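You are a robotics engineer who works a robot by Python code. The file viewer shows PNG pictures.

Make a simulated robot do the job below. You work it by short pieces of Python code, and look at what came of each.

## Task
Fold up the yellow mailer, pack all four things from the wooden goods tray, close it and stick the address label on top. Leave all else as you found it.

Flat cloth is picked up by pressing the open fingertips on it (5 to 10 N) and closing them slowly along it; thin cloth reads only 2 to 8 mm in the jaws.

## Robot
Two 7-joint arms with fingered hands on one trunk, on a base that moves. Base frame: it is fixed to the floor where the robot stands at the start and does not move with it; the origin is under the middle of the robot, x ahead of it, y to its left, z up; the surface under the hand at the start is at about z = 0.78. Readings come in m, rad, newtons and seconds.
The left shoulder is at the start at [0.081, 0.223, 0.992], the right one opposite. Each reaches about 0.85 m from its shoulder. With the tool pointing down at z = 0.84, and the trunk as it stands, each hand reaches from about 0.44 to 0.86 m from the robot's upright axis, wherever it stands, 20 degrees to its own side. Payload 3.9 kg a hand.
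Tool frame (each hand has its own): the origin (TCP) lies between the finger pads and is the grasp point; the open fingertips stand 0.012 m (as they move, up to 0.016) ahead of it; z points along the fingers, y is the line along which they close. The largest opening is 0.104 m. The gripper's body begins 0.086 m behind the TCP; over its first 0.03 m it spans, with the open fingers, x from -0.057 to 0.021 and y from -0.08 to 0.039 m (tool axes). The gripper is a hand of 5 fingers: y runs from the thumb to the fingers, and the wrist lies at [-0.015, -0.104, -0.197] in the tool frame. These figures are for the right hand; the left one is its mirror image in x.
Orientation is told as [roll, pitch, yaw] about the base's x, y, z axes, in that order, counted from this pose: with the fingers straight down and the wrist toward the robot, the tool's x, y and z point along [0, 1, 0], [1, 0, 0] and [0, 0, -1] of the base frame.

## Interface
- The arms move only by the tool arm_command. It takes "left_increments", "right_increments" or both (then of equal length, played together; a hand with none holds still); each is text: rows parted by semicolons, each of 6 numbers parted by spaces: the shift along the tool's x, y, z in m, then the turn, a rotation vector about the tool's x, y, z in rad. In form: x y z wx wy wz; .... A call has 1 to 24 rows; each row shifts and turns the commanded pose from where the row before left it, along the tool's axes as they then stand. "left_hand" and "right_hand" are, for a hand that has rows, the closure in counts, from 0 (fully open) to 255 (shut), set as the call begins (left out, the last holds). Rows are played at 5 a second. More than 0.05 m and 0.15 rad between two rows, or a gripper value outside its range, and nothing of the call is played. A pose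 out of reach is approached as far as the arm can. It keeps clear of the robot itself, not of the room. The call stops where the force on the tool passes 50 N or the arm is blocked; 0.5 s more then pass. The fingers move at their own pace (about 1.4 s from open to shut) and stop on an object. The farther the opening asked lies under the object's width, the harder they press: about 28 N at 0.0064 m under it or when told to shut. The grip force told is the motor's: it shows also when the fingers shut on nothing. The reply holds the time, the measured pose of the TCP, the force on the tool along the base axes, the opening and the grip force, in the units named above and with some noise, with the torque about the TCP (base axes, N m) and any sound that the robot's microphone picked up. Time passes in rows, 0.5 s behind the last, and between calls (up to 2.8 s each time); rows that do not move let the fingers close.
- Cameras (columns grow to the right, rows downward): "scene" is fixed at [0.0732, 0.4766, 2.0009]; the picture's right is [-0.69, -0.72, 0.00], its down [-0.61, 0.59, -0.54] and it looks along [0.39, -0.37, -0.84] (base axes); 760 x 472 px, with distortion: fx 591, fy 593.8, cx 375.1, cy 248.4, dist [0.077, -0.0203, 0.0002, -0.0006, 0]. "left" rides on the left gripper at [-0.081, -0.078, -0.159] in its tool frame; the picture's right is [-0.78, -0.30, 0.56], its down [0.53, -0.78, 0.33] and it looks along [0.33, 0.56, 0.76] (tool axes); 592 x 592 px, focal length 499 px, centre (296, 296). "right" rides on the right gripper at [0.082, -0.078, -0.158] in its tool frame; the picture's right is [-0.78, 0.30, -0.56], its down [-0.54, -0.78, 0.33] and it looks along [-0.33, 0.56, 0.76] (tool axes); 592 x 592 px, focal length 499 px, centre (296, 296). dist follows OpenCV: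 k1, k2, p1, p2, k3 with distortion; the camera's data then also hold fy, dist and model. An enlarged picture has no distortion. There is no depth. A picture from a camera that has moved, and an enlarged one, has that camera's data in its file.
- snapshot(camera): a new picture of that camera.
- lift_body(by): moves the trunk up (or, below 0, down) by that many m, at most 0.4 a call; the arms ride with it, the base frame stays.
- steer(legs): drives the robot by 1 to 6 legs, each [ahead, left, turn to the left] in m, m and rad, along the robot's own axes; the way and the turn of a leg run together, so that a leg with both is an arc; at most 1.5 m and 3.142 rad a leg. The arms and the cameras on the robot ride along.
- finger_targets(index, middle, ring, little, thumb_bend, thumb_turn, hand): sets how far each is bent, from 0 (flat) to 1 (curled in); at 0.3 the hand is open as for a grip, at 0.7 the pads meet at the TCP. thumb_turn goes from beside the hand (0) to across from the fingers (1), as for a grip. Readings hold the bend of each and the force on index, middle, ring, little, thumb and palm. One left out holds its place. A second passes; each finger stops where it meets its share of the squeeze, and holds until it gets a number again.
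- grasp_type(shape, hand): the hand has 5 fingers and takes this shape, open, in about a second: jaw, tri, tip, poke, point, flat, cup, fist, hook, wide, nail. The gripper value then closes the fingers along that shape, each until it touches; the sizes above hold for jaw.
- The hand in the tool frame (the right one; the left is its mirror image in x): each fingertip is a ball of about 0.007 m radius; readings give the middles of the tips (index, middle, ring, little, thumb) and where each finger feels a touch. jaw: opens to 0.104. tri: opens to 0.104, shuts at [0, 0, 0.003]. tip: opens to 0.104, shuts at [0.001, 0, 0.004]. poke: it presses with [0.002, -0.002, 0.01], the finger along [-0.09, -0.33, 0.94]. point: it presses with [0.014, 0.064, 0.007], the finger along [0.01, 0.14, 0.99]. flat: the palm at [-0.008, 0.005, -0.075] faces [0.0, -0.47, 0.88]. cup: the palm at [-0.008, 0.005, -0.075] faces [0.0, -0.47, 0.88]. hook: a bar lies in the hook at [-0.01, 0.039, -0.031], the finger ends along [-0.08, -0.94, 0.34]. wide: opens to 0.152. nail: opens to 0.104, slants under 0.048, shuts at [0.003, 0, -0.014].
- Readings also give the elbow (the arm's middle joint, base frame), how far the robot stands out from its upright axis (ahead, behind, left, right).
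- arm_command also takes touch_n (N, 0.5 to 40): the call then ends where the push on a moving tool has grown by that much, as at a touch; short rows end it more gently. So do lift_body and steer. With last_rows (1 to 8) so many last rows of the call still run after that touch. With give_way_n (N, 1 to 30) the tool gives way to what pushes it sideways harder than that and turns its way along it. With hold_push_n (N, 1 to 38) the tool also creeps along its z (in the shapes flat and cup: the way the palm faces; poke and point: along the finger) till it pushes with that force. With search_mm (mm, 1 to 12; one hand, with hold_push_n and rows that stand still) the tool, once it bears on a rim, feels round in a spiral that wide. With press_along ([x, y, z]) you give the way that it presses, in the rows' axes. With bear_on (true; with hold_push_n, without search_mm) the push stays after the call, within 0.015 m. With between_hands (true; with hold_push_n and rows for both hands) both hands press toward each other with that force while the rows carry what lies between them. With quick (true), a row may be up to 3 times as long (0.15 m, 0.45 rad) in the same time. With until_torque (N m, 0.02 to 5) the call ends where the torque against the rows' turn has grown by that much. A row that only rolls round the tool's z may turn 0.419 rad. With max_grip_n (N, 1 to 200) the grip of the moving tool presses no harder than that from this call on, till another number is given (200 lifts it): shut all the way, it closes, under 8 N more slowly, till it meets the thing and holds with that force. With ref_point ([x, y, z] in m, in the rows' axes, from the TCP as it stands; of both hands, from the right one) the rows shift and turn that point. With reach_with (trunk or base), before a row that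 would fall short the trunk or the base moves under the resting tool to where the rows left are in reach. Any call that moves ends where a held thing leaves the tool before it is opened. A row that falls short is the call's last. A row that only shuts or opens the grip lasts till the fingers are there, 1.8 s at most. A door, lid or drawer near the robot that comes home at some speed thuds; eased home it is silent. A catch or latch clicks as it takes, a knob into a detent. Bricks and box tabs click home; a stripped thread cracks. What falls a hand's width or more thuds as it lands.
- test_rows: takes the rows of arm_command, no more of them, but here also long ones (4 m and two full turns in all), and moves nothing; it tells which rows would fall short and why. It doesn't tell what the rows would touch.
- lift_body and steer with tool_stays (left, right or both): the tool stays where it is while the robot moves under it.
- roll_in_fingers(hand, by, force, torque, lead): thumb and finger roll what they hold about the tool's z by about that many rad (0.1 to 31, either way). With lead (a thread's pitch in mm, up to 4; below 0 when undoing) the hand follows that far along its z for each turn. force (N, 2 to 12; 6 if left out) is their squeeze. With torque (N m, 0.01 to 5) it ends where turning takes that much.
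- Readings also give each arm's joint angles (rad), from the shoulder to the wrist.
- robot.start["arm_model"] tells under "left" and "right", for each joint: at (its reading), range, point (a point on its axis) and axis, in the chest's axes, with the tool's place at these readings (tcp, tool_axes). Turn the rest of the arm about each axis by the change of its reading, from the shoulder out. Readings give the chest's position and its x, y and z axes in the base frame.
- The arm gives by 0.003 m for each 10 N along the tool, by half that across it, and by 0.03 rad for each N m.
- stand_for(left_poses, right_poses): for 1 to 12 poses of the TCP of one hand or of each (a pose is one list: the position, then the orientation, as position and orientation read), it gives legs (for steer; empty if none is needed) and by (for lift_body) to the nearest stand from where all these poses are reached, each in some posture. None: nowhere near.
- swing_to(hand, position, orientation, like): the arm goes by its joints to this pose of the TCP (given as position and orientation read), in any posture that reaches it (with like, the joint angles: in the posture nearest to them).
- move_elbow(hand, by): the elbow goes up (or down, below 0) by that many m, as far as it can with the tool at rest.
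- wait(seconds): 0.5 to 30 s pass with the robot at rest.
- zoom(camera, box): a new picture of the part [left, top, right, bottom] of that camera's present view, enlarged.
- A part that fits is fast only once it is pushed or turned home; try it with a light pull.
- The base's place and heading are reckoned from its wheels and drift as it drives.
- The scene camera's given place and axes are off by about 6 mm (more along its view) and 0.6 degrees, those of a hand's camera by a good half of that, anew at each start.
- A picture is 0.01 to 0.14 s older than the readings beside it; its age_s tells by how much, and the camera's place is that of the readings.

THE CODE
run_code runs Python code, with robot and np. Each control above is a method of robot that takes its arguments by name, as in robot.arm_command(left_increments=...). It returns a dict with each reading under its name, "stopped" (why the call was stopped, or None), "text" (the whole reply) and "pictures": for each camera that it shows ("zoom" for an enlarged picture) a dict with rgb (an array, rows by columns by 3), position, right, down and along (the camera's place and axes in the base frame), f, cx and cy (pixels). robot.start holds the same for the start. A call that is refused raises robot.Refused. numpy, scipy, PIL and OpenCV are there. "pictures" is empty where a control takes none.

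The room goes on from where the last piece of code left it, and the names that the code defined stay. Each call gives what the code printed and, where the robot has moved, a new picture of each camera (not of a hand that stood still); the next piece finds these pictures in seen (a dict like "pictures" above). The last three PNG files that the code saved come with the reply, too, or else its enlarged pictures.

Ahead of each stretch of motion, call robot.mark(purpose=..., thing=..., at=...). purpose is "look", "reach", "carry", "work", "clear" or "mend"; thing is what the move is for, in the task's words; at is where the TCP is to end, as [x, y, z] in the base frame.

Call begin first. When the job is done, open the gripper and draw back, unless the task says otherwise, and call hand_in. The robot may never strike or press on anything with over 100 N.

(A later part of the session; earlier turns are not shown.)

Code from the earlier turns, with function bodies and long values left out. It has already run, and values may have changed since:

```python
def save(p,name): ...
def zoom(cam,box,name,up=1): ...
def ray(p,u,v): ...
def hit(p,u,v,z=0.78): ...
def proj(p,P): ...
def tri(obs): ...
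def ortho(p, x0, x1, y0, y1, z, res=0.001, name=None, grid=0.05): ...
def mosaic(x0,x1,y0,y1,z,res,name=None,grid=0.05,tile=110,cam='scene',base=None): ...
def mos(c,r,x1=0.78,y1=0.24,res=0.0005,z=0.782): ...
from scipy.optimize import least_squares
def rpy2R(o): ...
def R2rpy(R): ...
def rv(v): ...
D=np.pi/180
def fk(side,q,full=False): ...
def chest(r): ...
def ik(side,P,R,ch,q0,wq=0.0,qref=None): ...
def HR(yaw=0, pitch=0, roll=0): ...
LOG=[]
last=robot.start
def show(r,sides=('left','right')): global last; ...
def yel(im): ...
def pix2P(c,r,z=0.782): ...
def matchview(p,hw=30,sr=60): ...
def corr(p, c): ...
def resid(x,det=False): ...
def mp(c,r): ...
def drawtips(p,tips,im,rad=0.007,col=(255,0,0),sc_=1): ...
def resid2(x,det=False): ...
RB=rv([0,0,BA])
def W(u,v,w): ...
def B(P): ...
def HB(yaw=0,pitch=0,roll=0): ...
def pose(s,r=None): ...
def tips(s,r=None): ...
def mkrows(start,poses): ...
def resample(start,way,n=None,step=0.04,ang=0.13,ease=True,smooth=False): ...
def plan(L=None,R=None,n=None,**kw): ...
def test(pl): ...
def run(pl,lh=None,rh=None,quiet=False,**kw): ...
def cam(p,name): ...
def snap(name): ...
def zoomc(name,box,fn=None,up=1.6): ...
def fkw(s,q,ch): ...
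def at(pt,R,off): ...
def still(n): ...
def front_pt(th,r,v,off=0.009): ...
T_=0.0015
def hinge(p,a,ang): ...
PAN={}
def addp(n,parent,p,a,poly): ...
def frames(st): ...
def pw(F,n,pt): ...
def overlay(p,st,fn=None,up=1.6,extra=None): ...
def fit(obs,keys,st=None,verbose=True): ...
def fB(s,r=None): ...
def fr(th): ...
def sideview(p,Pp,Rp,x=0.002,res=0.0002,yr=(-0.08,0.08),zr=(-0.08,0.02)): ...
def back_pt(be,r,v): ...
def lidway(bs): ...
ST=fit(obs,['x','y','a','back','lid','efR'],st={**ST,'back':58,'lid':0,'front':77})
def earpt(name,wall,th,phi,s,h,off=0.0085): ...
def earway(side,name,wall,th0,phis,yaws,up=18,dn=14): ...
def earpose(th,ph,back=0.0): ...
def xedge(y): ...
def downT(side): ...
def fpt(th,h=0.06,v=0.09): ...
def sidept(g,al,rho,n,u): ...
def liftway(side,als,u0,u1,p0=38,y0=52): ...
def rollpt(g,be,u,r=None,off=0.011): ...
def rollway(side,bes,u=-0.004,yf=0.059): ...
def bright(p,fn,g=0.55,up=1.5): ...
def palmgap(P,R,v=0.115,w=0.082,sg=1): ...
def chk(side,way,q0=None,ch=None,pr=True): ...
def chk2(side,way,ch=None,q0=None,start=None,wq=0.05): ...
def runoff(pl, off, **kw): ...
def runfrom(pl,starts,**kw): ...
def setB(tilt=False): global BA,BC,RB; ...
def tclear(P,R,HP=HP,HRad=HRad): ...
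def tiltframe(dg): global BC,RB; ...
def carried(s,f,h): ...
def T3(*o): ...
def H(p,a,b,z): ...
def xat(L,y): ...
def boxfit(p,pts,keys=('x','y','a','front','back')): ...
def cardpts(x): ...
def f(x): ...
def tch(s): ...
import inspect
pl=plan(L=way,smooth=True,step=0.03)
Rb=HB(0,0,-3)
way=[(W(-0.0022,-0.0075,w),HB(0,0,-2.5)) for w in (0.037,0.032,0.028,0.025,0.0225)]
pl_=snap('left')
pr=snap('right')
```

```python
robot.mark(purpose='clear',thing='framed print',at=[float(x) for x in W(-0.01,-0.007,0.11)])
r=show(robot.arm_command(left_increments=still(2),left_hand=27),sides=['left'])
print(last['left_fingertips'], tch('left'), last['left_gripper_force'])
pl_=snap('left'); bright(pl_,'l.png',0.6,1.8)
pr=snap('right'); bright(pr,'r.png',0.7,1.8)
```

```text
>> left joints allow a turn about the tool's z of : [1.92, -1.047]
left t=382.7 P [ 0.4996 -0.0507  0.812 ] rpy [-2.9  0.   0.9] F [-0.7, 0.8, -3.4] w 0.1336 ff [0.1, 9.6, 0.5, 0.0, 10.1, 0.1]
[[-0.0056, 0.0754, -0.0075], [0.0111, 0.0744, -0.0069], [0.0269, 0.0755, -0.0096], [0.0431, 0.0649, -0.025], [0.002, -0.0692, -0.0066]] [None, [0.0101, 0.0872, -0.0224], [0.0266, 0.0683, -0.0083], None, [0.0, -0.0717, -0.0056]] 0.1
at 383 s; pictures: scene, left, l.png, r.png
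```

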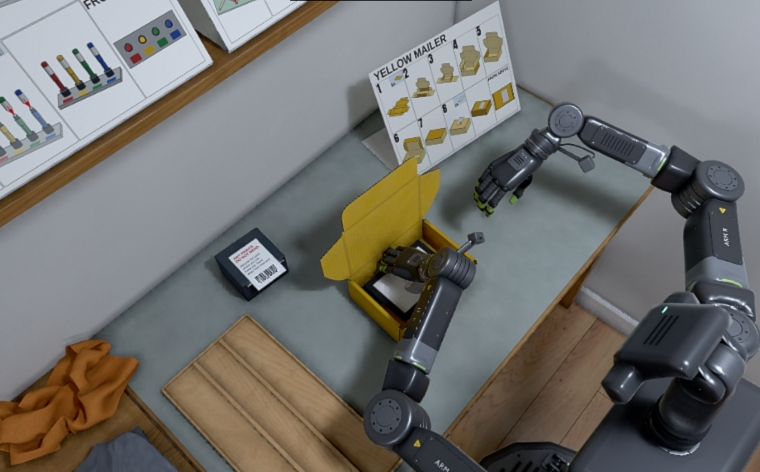

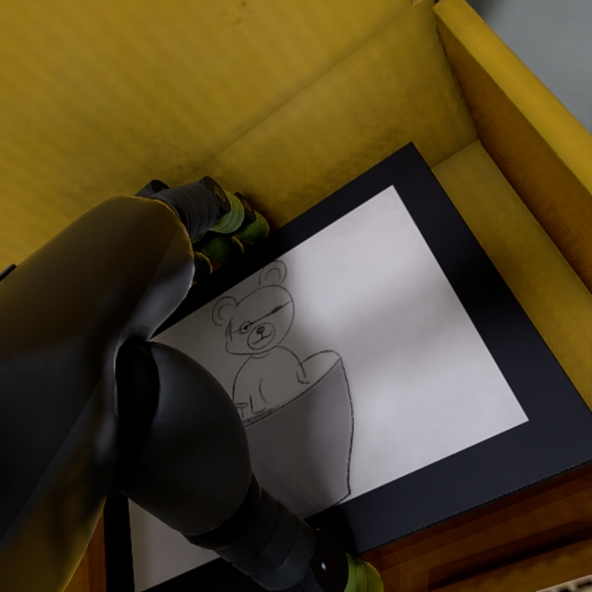

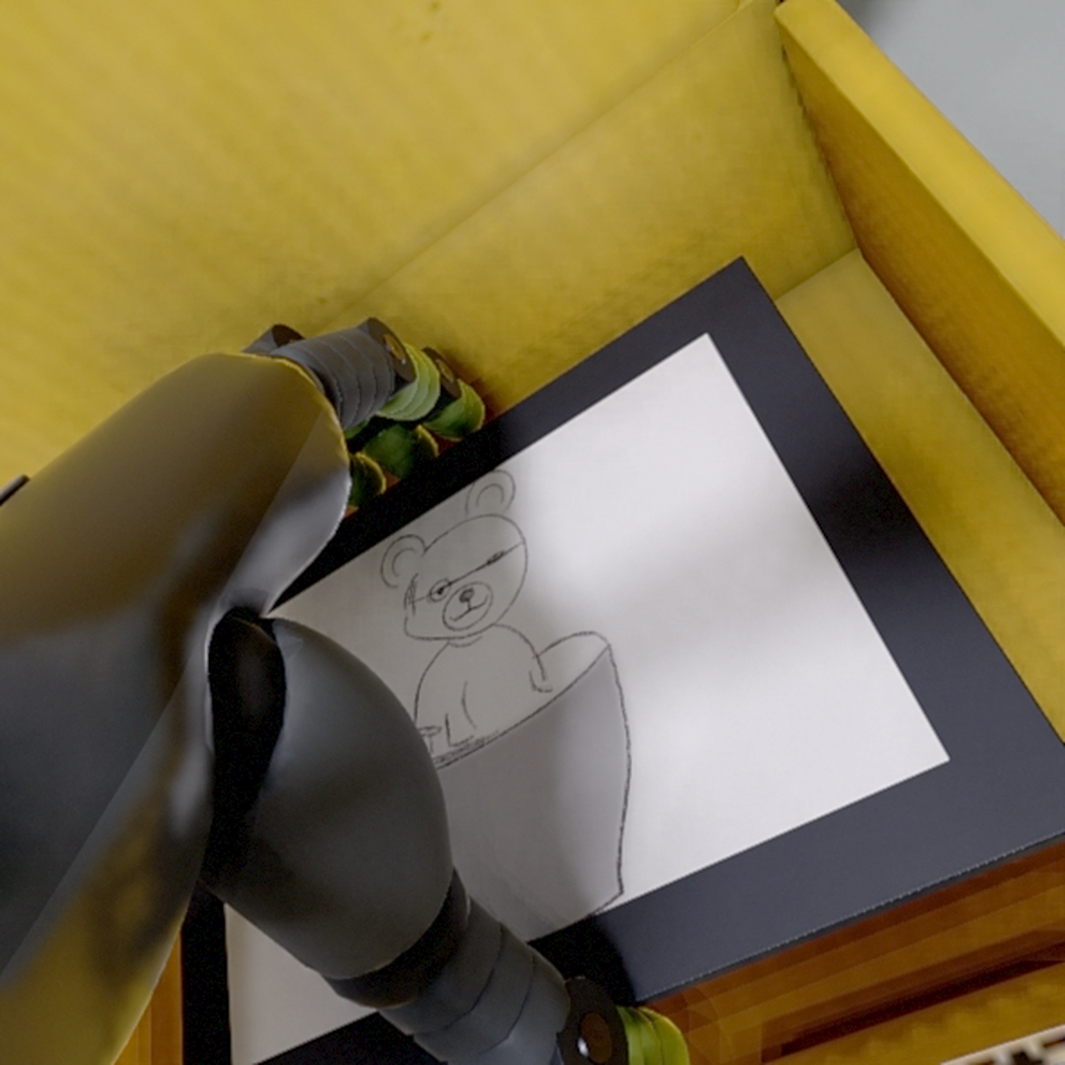

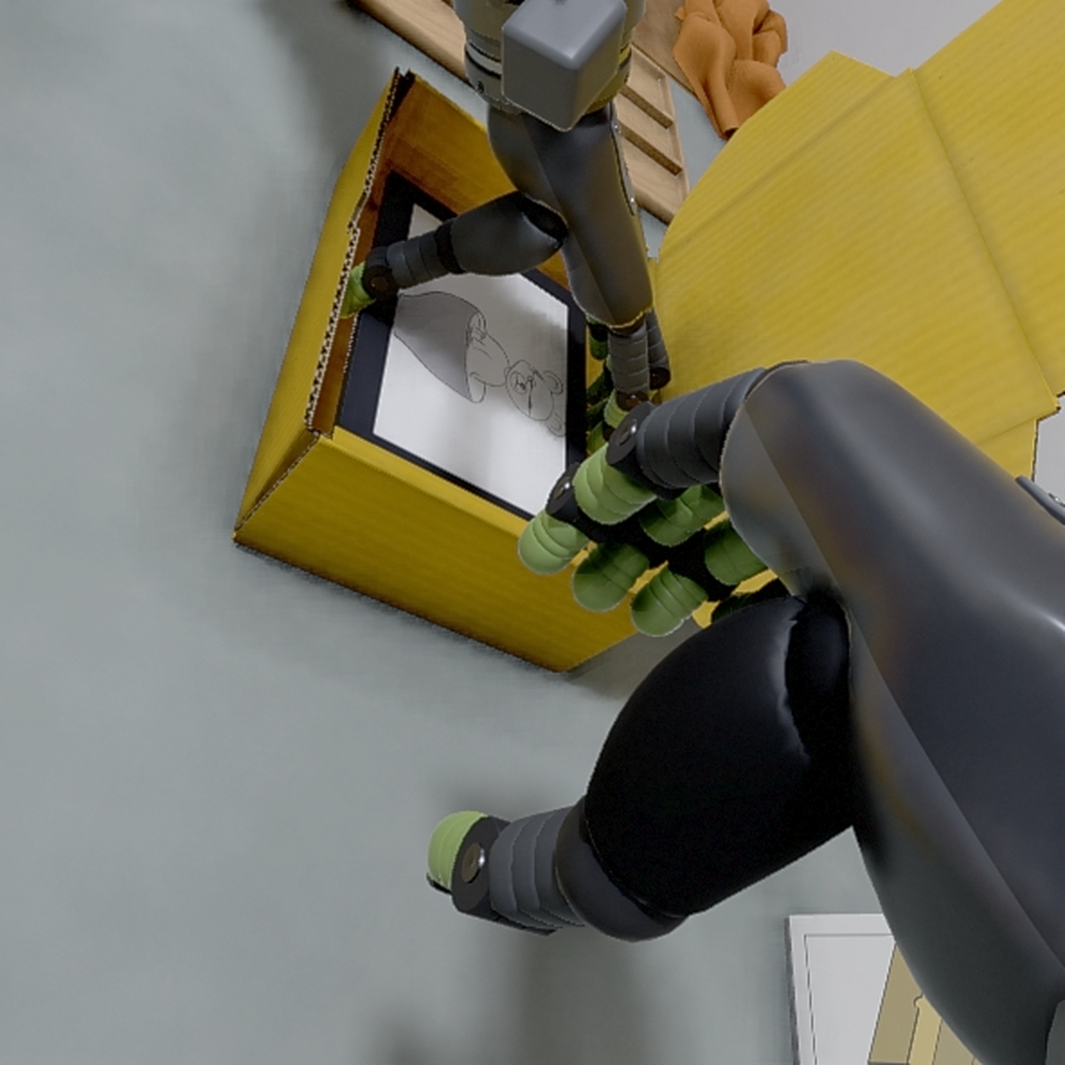

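```python
print(last['left_bend'], last['left_wrist_torque'])
print(np.array([B(t) for t in tips('left')]).round(4))
overlay(pr,ST,'o.png',1.8)
s2=boxfit(pr,{'sRt':(324,437),'sRb':(234,541),'fR':(308,432),'bRb':(562,673),'fL':(396,68),'lL':(913,69),'lR':(1060,407)},keys=('x','y','z','a','tu','tv','back'))
p=zoomc('right',[150,60,400,310],'z1.png',1.6)
```

```text
[0.2, 0.22, 0.19, 0.18, 0.0, 1.0] [-0.03, 0.04, 0.03]
[[ 0.072  -0.0129  0.0408]
 [ 0.071   0.0037  0.0393]
 [ 0.072   0.0197  0.0412]
 [ 0.0614  0.0366  0.0558]
 [-0.0726 -0.0057  0.0395]]
{'x': 0.5037, 'y': -0.0427, 'z': 0.7775, 'a': -0.9452, 'tu': -0.1285, 'tv': 0.1076, 'back': 85.5707} res mm [ 0.2  0.4  0.1 -0.4 -0.7 -1.4  0.6 -0.   0.1  0.6 -1.  -0.9  0.6  1.7]
at 383 s; pictures: o.png, z1.png
```

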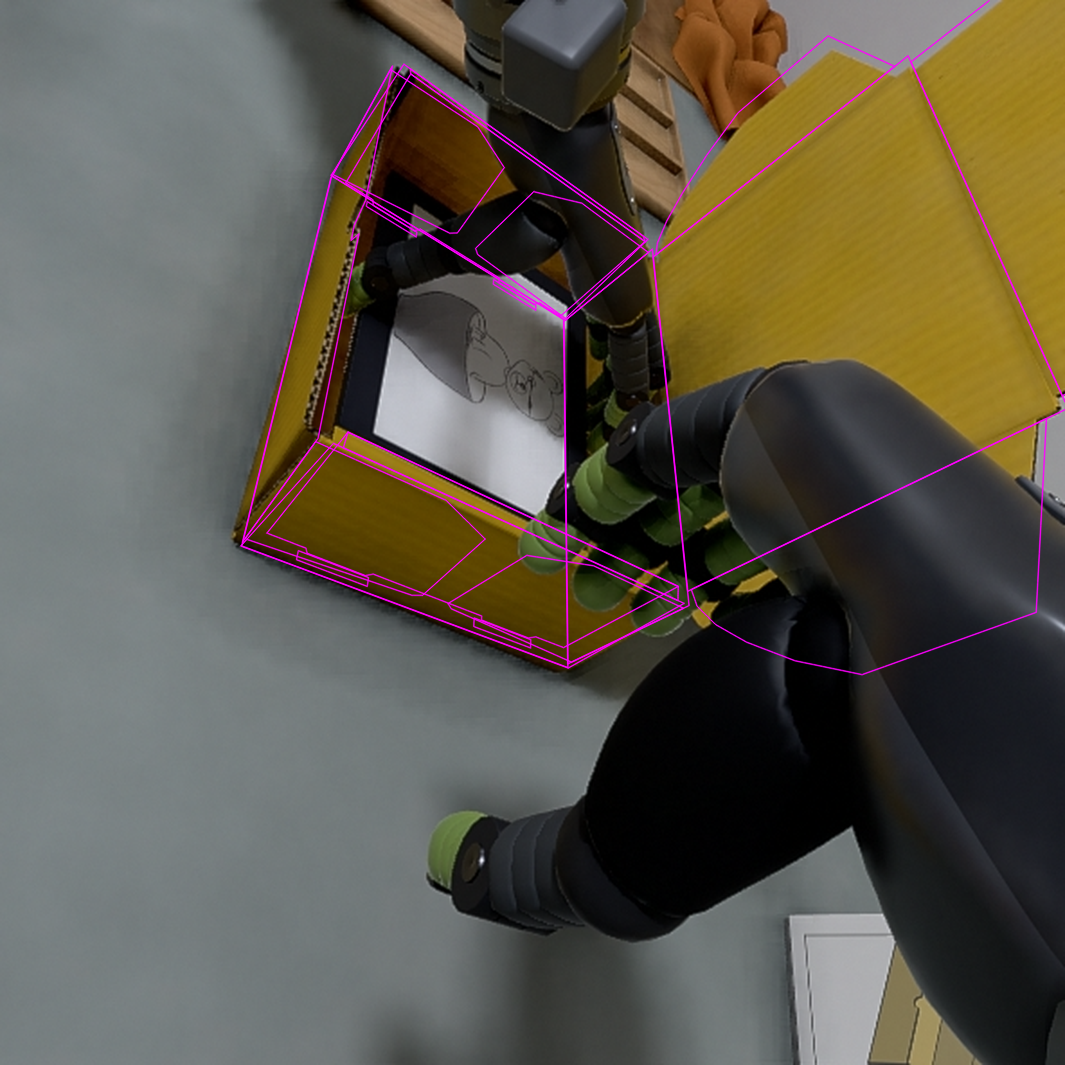

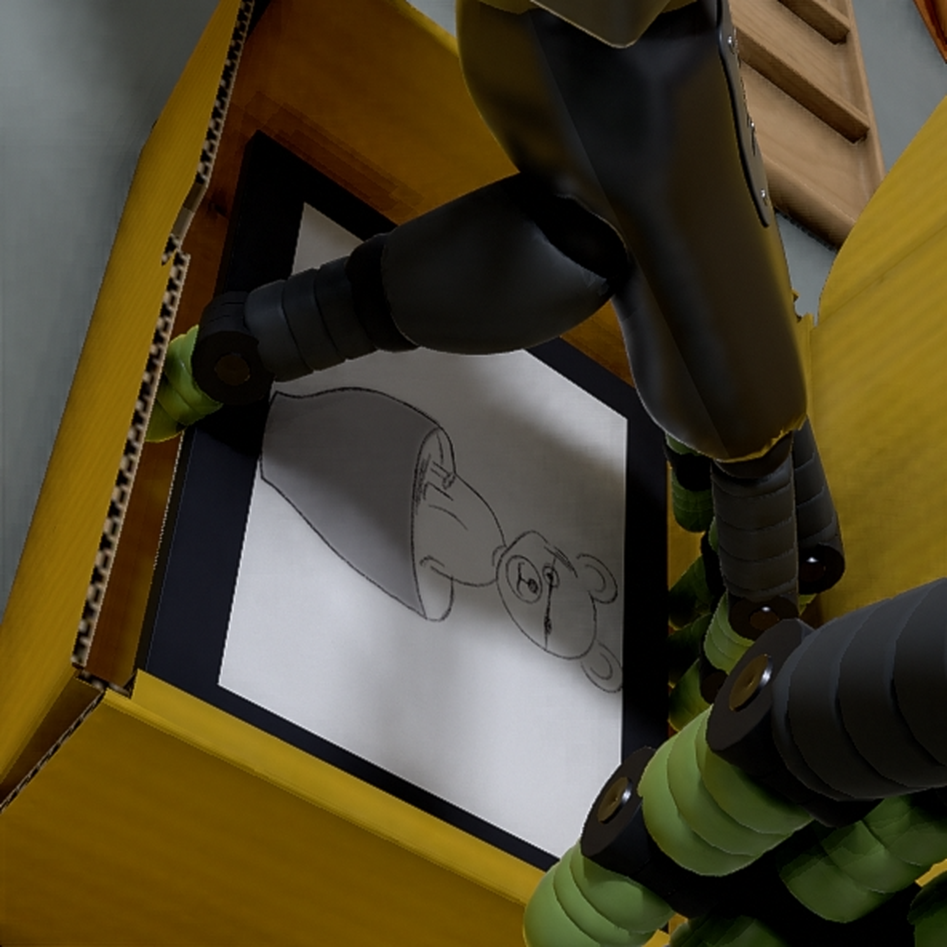

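```python
r=show(robot.finger_targets(hand='left',ring=0.165),sides=['left'])
print(last['left_bend'],last['left_fingertips'], tch('left'))
pl_=snap('left'); bright(pl_,'l.png',0.6,1.8)
pr=snap('right'); bright(pr,'r.png',0.7,1.8)
```

```text
left t=384.2 P [ 0.4997 -0.0506  0.8125] rpy [-2.8 -0.1  1.1] F [-0.1, -0.6, 0.2] w 0.129 ff [0.5, 10.0, 0.1, 0.0, 10.4, 0.1]
[0.2, 0.21, 0.18, 0.17, 0.02, 1.0] [[-0.0056, 0.0754, -0.0075], [0.0098, 0.075, -0.0059], [0.0269, 0.0767, -0.0104], [0.0438, 0.0653, -0.0261], [0.0029, -0.0681, -0.0047]] [[-0.0061, 0.0702, -0.005], [0.01, 0.0869, -0.0217], None, None, [0.0001, -0.0695, -0.0043]]
at 384 s; pictures: scene, left, l.png, r.png
```

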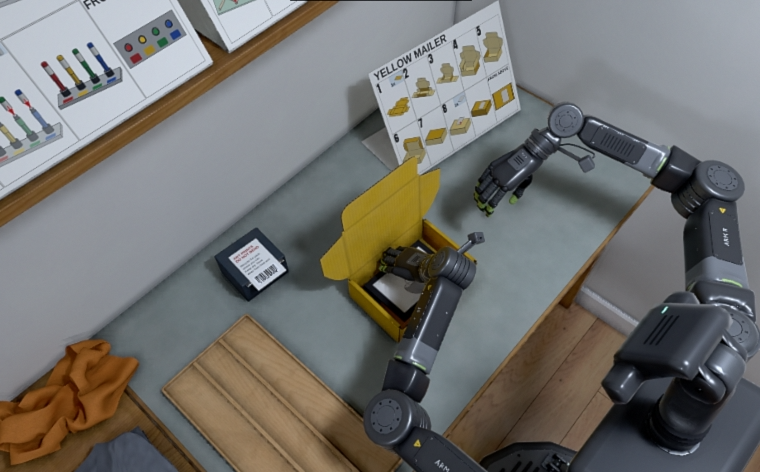

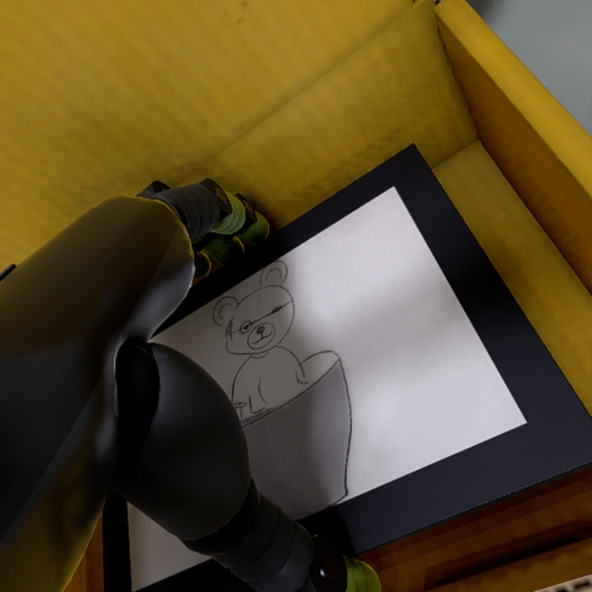

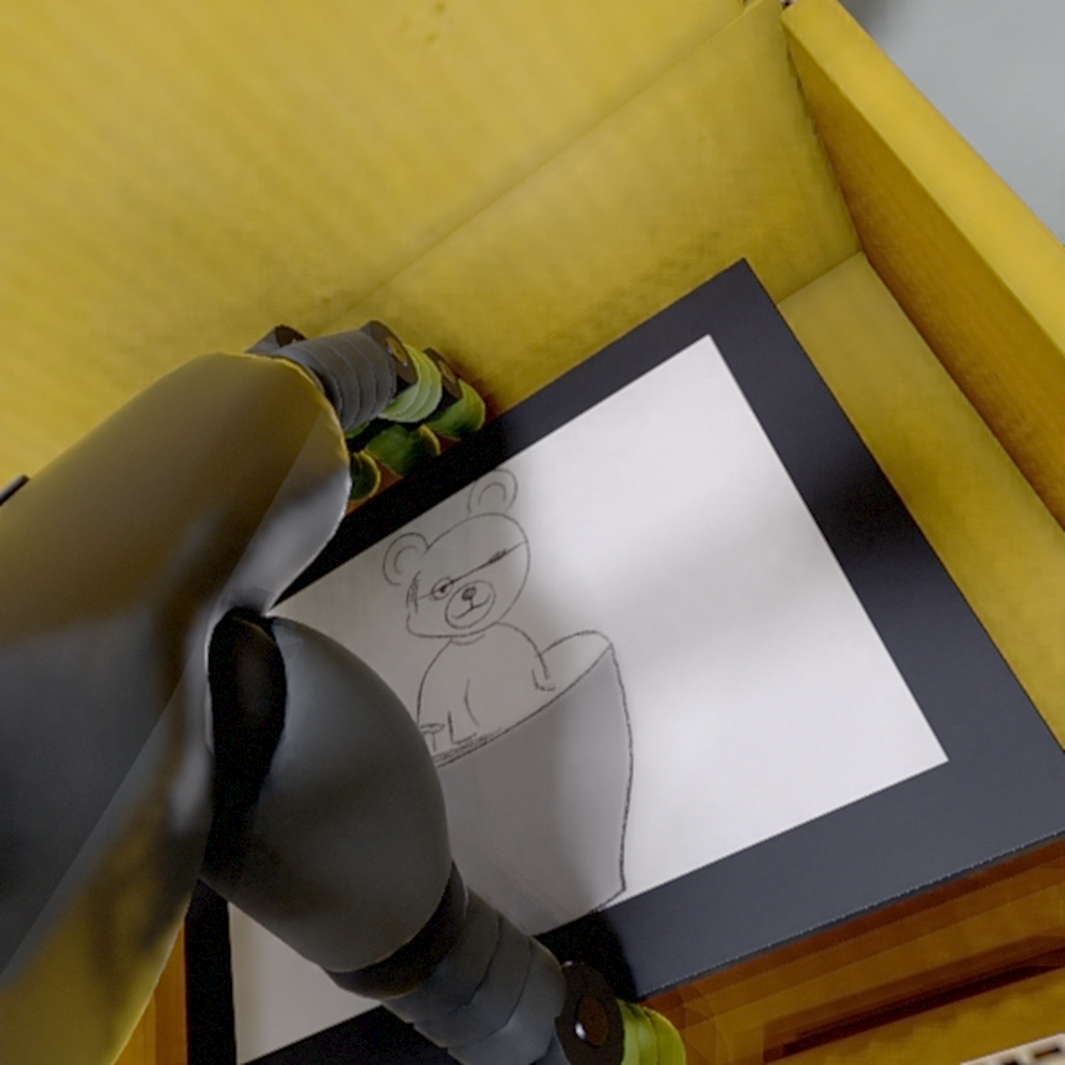

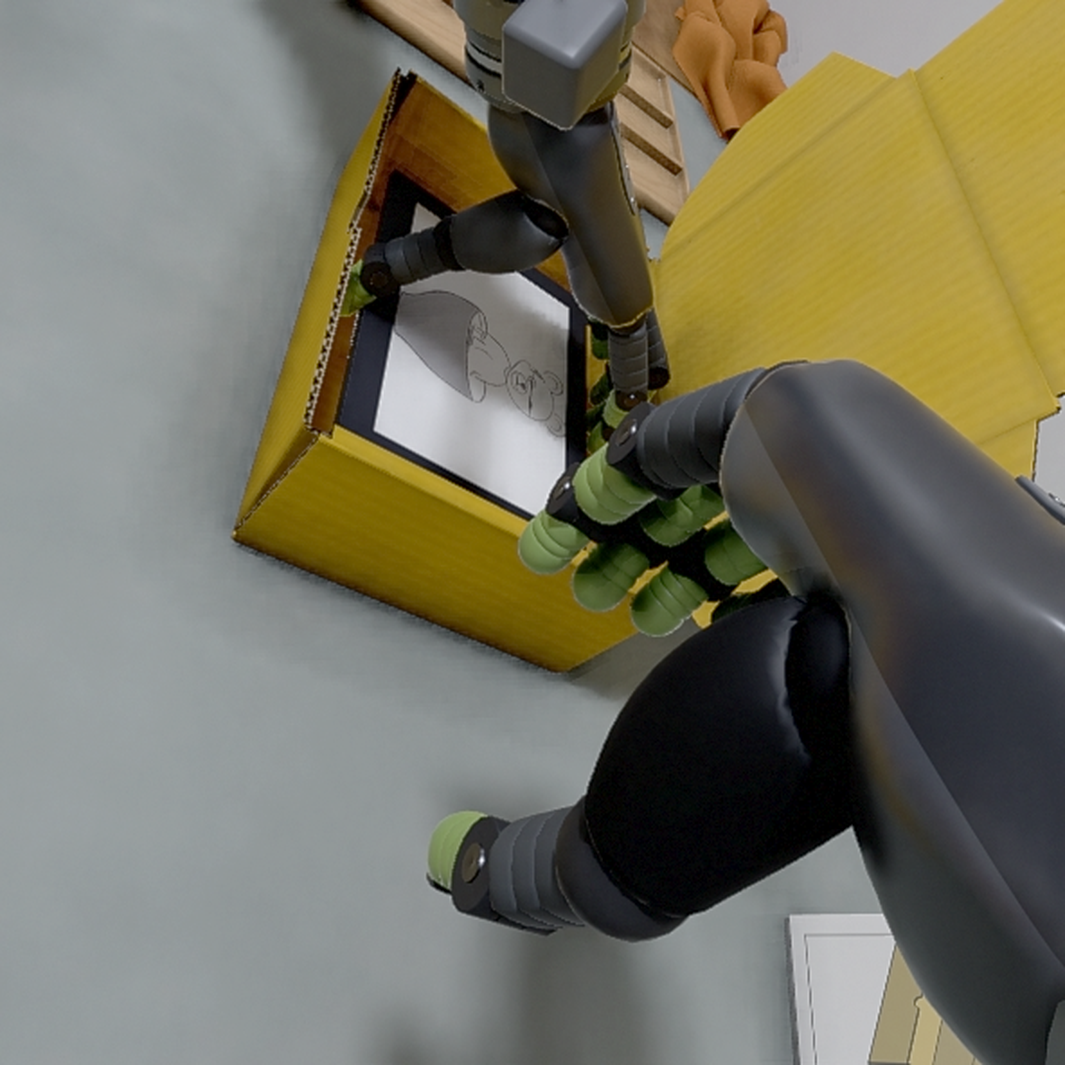

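```python
print(B(tri([(pl_,948/1.8,761/1.8),(pr,374/1.8,430/1.8)])[0]),tri([(pl_,948/1.8,761/1.8),(pr,374/1.8,430/1.8)])[1])
def ffit(obs,a=0.0505,b=0.075):
    C={'FR':(a,-b),'NR':(-a,-b),'NL':(-a,b),'FL':(a,b),'oFR':(a+0.0145,-b-0.0145),'oNL':(-a-0.0145,b+0.0145),'oNR':(-a-0.0145,-b-0.0145),'oFL':(a+0.0145,b+0.0145)}
    def f(x):
        R=RB@rv(x[3:6]*D); out=[]
        for p,k,uv in obs:
            P=W(*x[:3])+R@np.r_[C[k],0]; out+=list((proj(p,P)[0]-np.array(uv)/1.8)*((P-p['position'])@p['along'])/p['f']*1000)
        return out
    s=least_squares(f,[0,0,0.035,0,0,0],x_scale=[.001]*3+[1]*3); print(s.x.round(4),s.fun.round(1)); return s.x
ffit([(pl_,'FR',(709,334)),(pl_,'NR',(948,761)),(pl_,'oFR',(745,258)),(pl_,'NL',(236,1063)),(pr,'NR',(374,430)),(pr,'NL',(414,204)),(pr,'FL',(570,305)),(pr,'oNL',(394,169))])
```

```text
[-0.0502 -0.0721  0.0398] [0.00041811264979640055, 0.000418112649796393]
[ 0.0014  0.0019  0.0398  1.2014  1.3261 -1.0548] [-0.3  0.4  0.4  0.7 -1.  -0.3  1.8  1.3 -0.1  0.4  1.2 -0.7  0.5  1.2  0.6 -0.4]
at 384 s; pictures: none, as the robot has not moved
```

```python
P0,R0_=pose('left')
piv=P0+R0_@np.array([0,-0.066,-0.006])
def tilt(a,dz):
    Q=RB@rv([0,-a*D,0])@RB.T
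    return (piv+Q@(P0-piv)+[0,0,dz],Q@R0_)
robot.mark(purpose='mend',thing='framed print',at=[float(x) for x in tilt(7,0.003)[0]])
way=[tilt(0,0),tilt(0,0),tilt(1.5,0.001),tilt(4.5,0.002),tilt(7,0.003)]
r=run({'left':way},lh=255,max_grip_n=22)
print(last['left_bend'],last['left_fingertips'], tch('left'), last['left_gripper_force'])
pl_=snap('left'); bright(pl_,'l.png',0.6,1.8)
pr=snap('right'); bright(pr,'r.png',0.7,1.8)
```

```text
>> left joints allow a turn about the tool's z of : [2.269, -1.222]
left t=386.0 P [ 0.5005 -0.0502  0.8242] rpy [-2.9 -6.9  0.8] F [-1.0, 0.0, 0.8] w 0.0708 ff [0.0, 0.0, 0.0, 0.0, 1.7, 0.0]
   left B [-0.0025 -0.0074  0.0452] err mm [0.6 0.4 0.6] deg 0.4 q [ 1.36  0.06 -1.29  1.48  0.46 -1.5   1.27] elbow [0.2725, 0.2575, 0.9531]
[0.46, 0.42, 0.27, 0.36, 0.41, 0.99] [[-0.0054, 0.0373, 0.0059], [0.0116, 0.0438, 0.0038], [0.0267, 0.0645, -0.0032], [0.0423, 0.0516, -0.0155], [-0.0005, -0.0232, 0.0034]] [None, None, None, None, [-0.0001, -0.0224, 0.0099]] 18.4
at 387 s; pictures: scene, left, l.png, r.png
```

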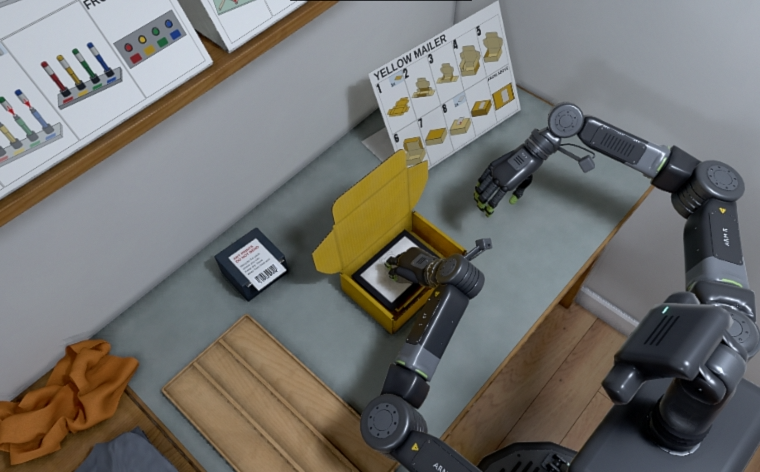

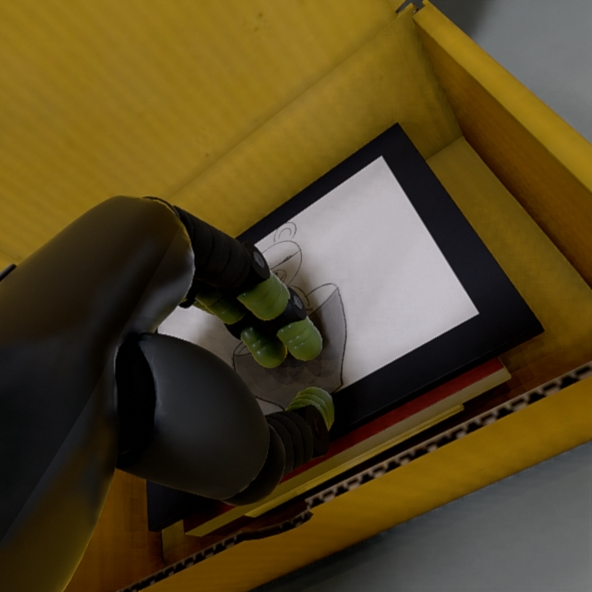

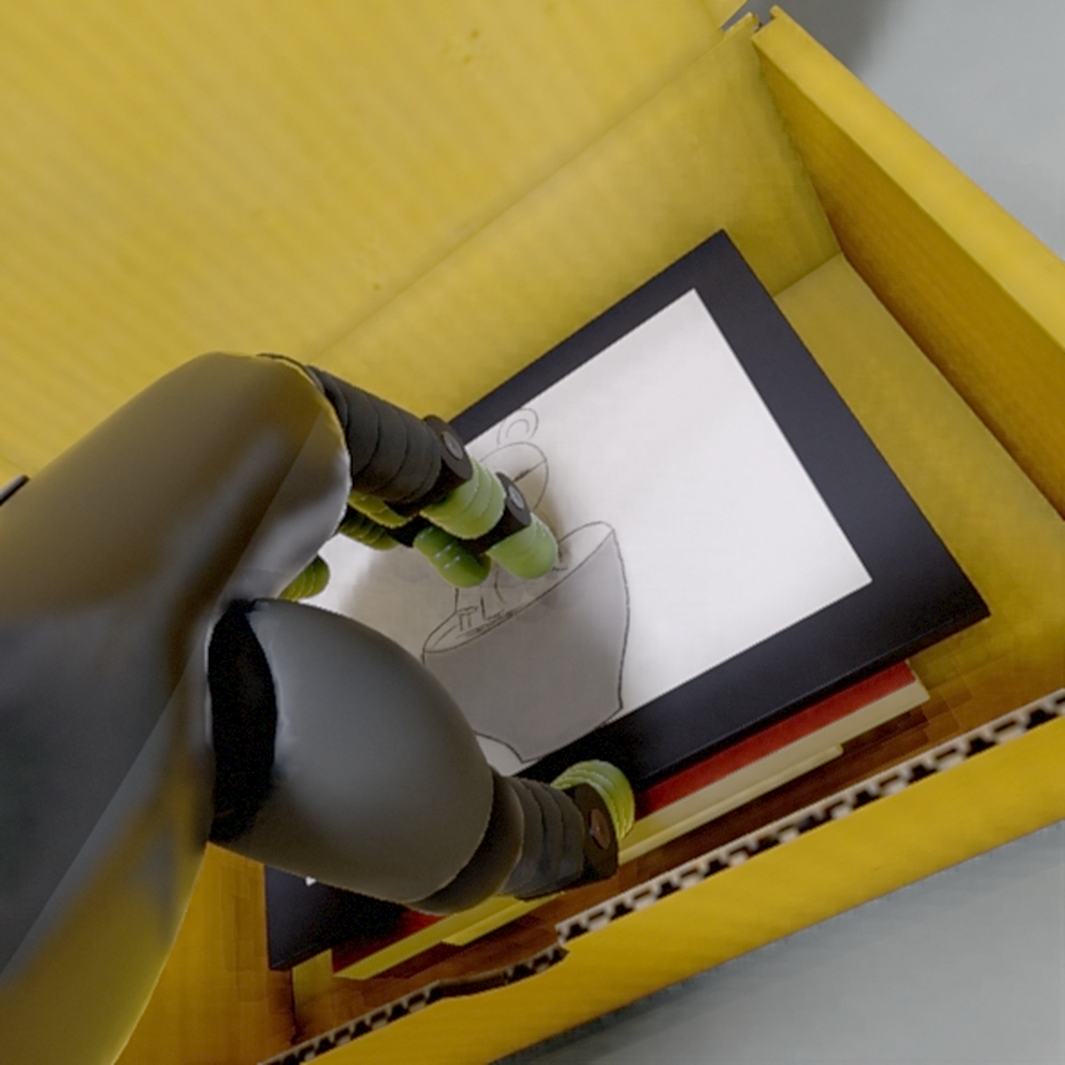

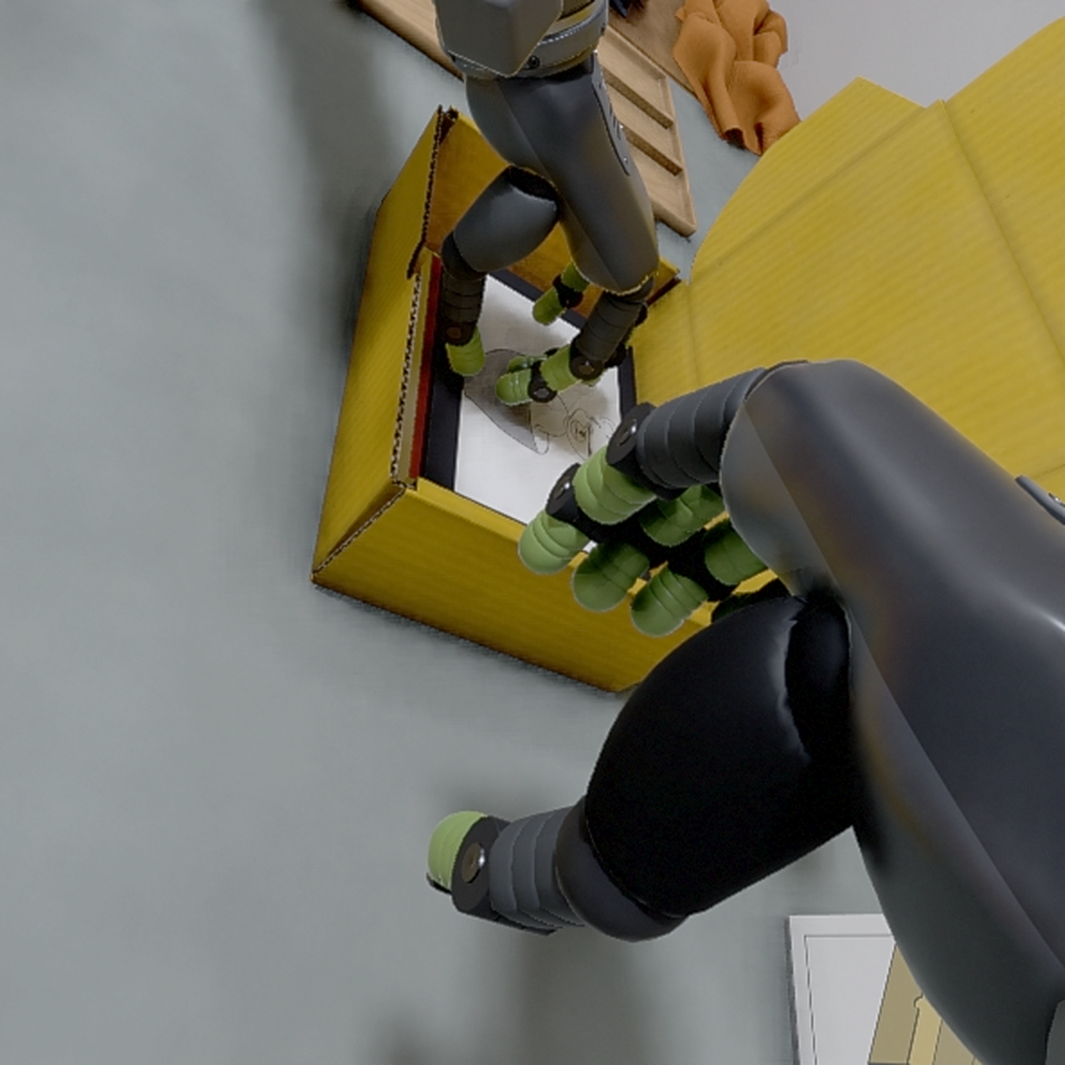

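```python
ST=boxfit(pr,{'sRt':(407,489),'sRb':(312,578),'fR':(391,481),'bRb':(619,692),'fL':(438,108),'lL':(943,101)},keys=('x','y','a','front','back'))
setB()
overlay(pr,ST,'o.png',1.8); overlay(pl_,ST,'o2.png',1.8)
ffit([(pl_,'FR',(694,289)),(pl_,'NR',(872,582)),(pl_,'oFR',(722,230)),(pl_,'oNR',(989,613)),(pl_,'oNL',(270,968)),(pr,'NR',(454,490)),(pr,'NL',(487,275))])
print(B(H(pl_,917,683,0.779+0.030)),B(H(pl_,336,972,0.779+0.022)),B(H(pl_,838,747,0.779+0.021)))
```

```text
{'x': 0.5317, 'y': -0.0455, 'a': 0.9447, 'front': 86.7513, 'back': 85.0714} res mm [ 0.7  0.3 -0.5  1.1  0.2 -0.2 -1.   0.3  1.  -1.8  1.4 -1. ]
[ 0.0172  0.002   0.0315  0.7996 -1.4804 -1.2873] [ 0.8 -0.2 -0.6  0.3  0.8 -0.8 -2.  -0.9  0.2 -4.1 -0.6  1.  -4.9 -4. ]
[-0.0578 -0.0699  0.03  ] [-0.054  0.081  0.022] [-0.0584 -0.0505  0.021 ]
at 387 s; pictures: o.png, o2.png
```

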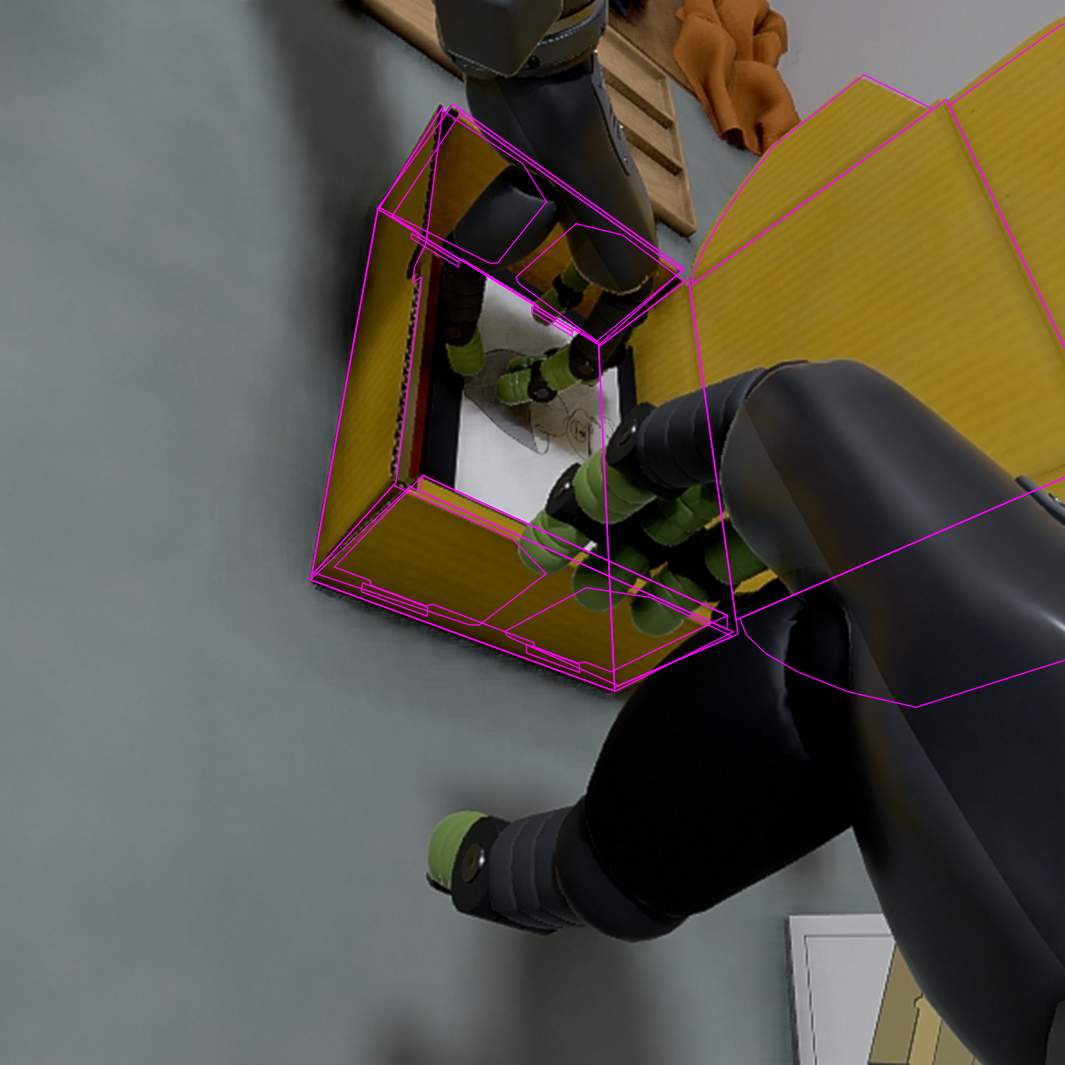

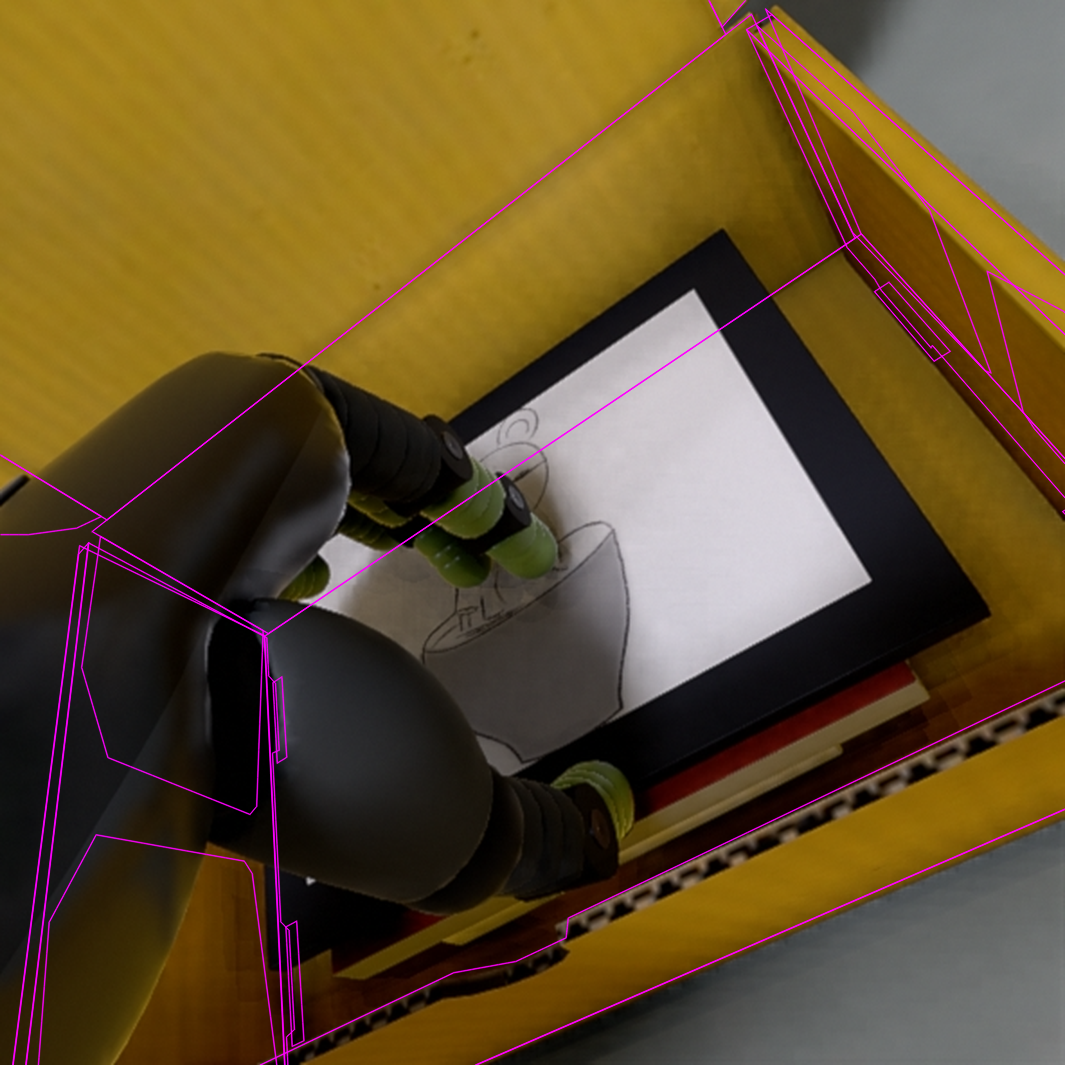

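```python
for k in ('back','lid','tuck','dustL','front'): print(k,{a:(np.round(b,4).tolist() if a!='parent' else b) for a,b in PAN[k].items()})
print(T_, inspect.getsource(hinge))
F=frames(ST)
print('hinge',B(pw(F,'back',(0.153,0))),'crease',B(pw(F,'lid',(0.3077,0))),'top',B(pw(F,'tuck',(0.3757,0))))
for r_ in LOG[::-1]:
    if r_.get('right_shape')=='point' and 'right_touch' not in r_: print('R',r_['right_fingertips'],r_['right_bend']); break
for r_ in LOG[::-1]:
    if r_.get('left_shape')=='point' and 'left_touch' not in r_: print('L',r_['left_fingertips'],r_['left_bend']); break
print([ (j['range']) for j in robot.start['arm_model']['left']['joints']] if 'joints' in robot.start['arm_model']['left'] else robot.start['arm_model']['left'])
```

```text
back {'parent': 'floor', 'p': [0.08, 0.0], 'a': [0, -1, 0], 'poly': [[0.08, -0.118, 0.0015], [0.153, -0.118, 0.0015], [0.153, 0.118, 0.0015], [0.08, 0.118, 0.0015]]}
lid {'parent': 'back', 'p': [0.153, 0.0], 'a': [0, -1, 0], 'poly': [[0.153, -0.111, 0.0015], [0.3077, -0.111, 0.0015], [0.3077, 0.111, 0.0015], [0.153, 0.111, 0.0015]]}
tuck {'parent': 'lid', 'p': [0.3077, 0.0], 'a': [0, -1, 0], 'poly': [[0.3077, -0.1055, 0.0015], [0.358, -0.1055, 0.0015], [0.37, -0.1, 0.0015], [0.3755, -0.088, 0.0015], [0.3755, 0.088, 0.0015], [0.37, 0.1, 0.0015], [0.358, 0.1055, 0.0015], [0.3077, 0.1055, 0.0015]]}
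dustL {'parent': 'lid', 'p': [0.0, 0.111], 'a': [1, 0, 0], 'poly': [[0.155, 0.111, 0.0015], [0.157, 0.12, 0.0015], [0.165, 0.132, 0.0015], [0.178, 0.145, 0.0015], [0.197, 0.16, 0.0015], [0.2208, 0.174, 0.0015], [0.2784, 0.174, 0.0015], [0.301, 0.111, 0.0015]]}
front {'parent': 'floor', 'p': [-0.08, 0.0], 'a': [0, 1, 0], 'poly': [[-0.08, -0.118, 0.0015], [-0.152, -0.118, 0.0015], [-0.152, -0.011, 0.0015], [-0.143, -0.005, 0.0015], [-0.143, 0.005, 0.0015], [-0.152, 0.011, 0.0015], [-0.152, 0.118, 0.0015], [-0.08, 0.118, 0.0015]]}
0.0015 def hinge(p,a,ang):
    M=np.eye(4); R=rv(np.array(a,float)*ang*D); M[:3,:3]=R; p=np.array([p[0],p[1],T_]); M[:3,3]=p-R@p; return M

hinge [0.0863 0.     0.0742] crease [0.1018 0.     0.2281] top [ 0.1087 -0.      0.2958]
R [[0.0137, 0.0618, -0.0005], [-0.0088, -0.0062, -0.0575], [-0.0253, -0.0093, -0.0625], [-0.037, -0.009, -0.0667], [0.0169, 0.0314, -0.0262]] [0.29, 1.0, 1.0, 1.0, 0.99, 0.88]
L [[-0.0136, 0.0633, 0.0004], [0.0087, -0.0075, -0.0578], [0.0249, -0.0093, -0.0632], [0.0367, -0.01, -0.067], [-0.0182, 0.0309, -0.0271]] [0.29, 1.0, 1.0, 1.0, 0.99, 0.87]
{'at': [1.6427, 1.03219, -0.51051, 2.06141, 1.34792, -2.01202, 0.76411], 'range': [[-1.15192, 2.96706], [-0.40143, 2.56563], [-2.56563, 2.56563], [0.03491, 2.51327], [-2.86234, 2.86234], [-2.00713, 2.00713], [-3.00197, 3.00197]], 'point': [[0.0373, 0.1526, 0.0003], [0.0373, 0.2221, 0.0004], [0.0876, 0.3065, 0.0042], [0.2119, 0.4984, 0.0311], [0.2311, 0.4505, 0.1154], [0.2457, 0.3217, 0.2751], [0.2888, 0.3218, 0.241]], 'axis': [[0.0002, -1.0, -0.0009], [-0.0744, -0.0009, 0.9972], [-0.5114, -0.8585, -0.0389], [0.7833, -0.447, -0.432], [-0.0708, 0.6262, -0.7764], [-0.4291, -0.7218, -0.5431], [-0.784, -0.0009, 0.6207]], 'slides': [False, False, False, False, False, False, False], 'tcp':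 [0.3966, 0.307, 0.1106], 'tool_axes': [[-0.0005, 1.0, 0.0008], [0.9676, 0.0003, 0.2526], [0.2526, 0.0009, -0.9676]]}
at 387 s; pictures: none, as the robot has not moved
```

```python
HG=B(pw(F,'back',(0.153,0)))
def lidpt(th,s,d=0,v=0):
    return np.array([HG[0]-s*np.cos(th*D)-d*np.sin(th*D),v,HG[2]+s*np.sin(th*D)-d*np.cos(th*D)])
def tuckpt(th,ph,l,n=0,v=0):
    # n: offset along the outer normal
    a=(th-ph)*D; c=lidpt(th,0.1547,0,v)
    return c+l*np.array([-np.cos(a),0,np.sin(a)])+n*np.array([np.sin(a),0,np.cos(a)])
print(tuckpt(95.8,0,0.068))
v0=0.008
grip=at(tuckpt(95.8,0,0.050,0,v0),HB(0,14,0),(0,0,0.0035))
wayA=[(W(-0.026,-0.003,0.075),HB(0,9,-1)),(W(-0.01,0.0,0.14),HB(0,14,0)),(W(0.03,0.004,0.25),HB(0,22,0)),(W(0.072,v0,0.316),HB(0,26,0)),(W(0.102,v0,0.314),HB(0,20,0)),grip]
arc=[]
for ph,th,pt in ((8,93,22),(18,92,32),(30,91,43),(45,91,55),(60,91,65),(75,91,74),(90,91,81),(108,91,88)):
    arc.append(at(tuckpt(th,ph,0.050,0,v0),HB(0,pt,0),(0,0,0.0035)))
print(chk2('left',wayA+arc).round(2))
r=robot.test_rows(left_increments=mkrows(pose('left'),wayA+arc)); print(r['text'])
```

```text
[0.1088 0.     0.2958]
[[ 0.    0.46  1.    0.5   0.28  0.25  0.98  1.47  0.06 -1.34  1.47  0.52 -1.51  1.29]
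 [ 0.    0.46  1.    0.5   0.29  0.25  1.03  1.62  0.06 -1.37  1.46  0.58 -1.53  1.3 ]
 [ 0.    0.44  1.    0.52  0.29  0.24  1.09  1.8   0.04 -1.32  1.34  0.61 -1.48  1.2 ]
 [ 0.    0.37  1.    0.56  0.28  0.22  1.12  1.88 -0.03 -1.25  1.1   0.6  -1.38  1.05]
 [ 0.    0.25  1.    0.6   0.28  0.18  1.13  1.92 -0.15 -1.19  0.76  0.69 -1.29  0.87]
 [ 0.    0.19  1.    0.61  0.27  0.16  1.13  1.9  -0.21 -1.16  0.61  0.74 -1.28  0.78]
 [ 0.    0.33  1.    0.57  0.28  0.21  1.11  1.83 -0.07 -1.23  0.99  0.61 -1.33  0.99]
 [ 0.    0.41  1.    0.54  0.29  0.23  1.08  1.74  0.01 -1.24  1.24  0.38 -1.36  1.13]
 [ 0.    0.44  1.    0.5   0.29  0.24  1.03  1.59  0.03 -1.18  1.42  0.06 -1.39  1.17]
 [ 0.    0.41  1.    0.48  0.27  0.23  0.95  1.34  0.   -1.06  1.53 -0.36 -1.32  1.11]
 [ 0.    0.39  1.    0.47  0.24  0.23  0.9   1.17 -0.01 -1.02  1.57 -0.68 -1.19  1.15]
 [ 0.    0.39  1.    0.48  0.22  0.23  0.87  1.05 -0.02 -1.02  1.54 -0.97 -1.08  1.29]
 [ 0.    0.39  1.    0.49  0.21  0.23  0.86  1.   -0.01 -1.05  1.48 -1.2  -1.04  1.47]
 [ 0.    0.4   1.    0.52  0.21  0.23  0.85  1.   -0.   -1.11  1.36 -1.41 -1.07  1.7 ]]
every row is in reach
left fingertips at the last pose, as now bent (base frame): [[0.572, -0.044, 1.001], [0.572, -0.027, 1.005], [0.569, -0.01, 1.041], [0.556, 0.004, 1.01], [0.57, -0.038, 0.983]]
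at 388 s; pictures: scene, left
```

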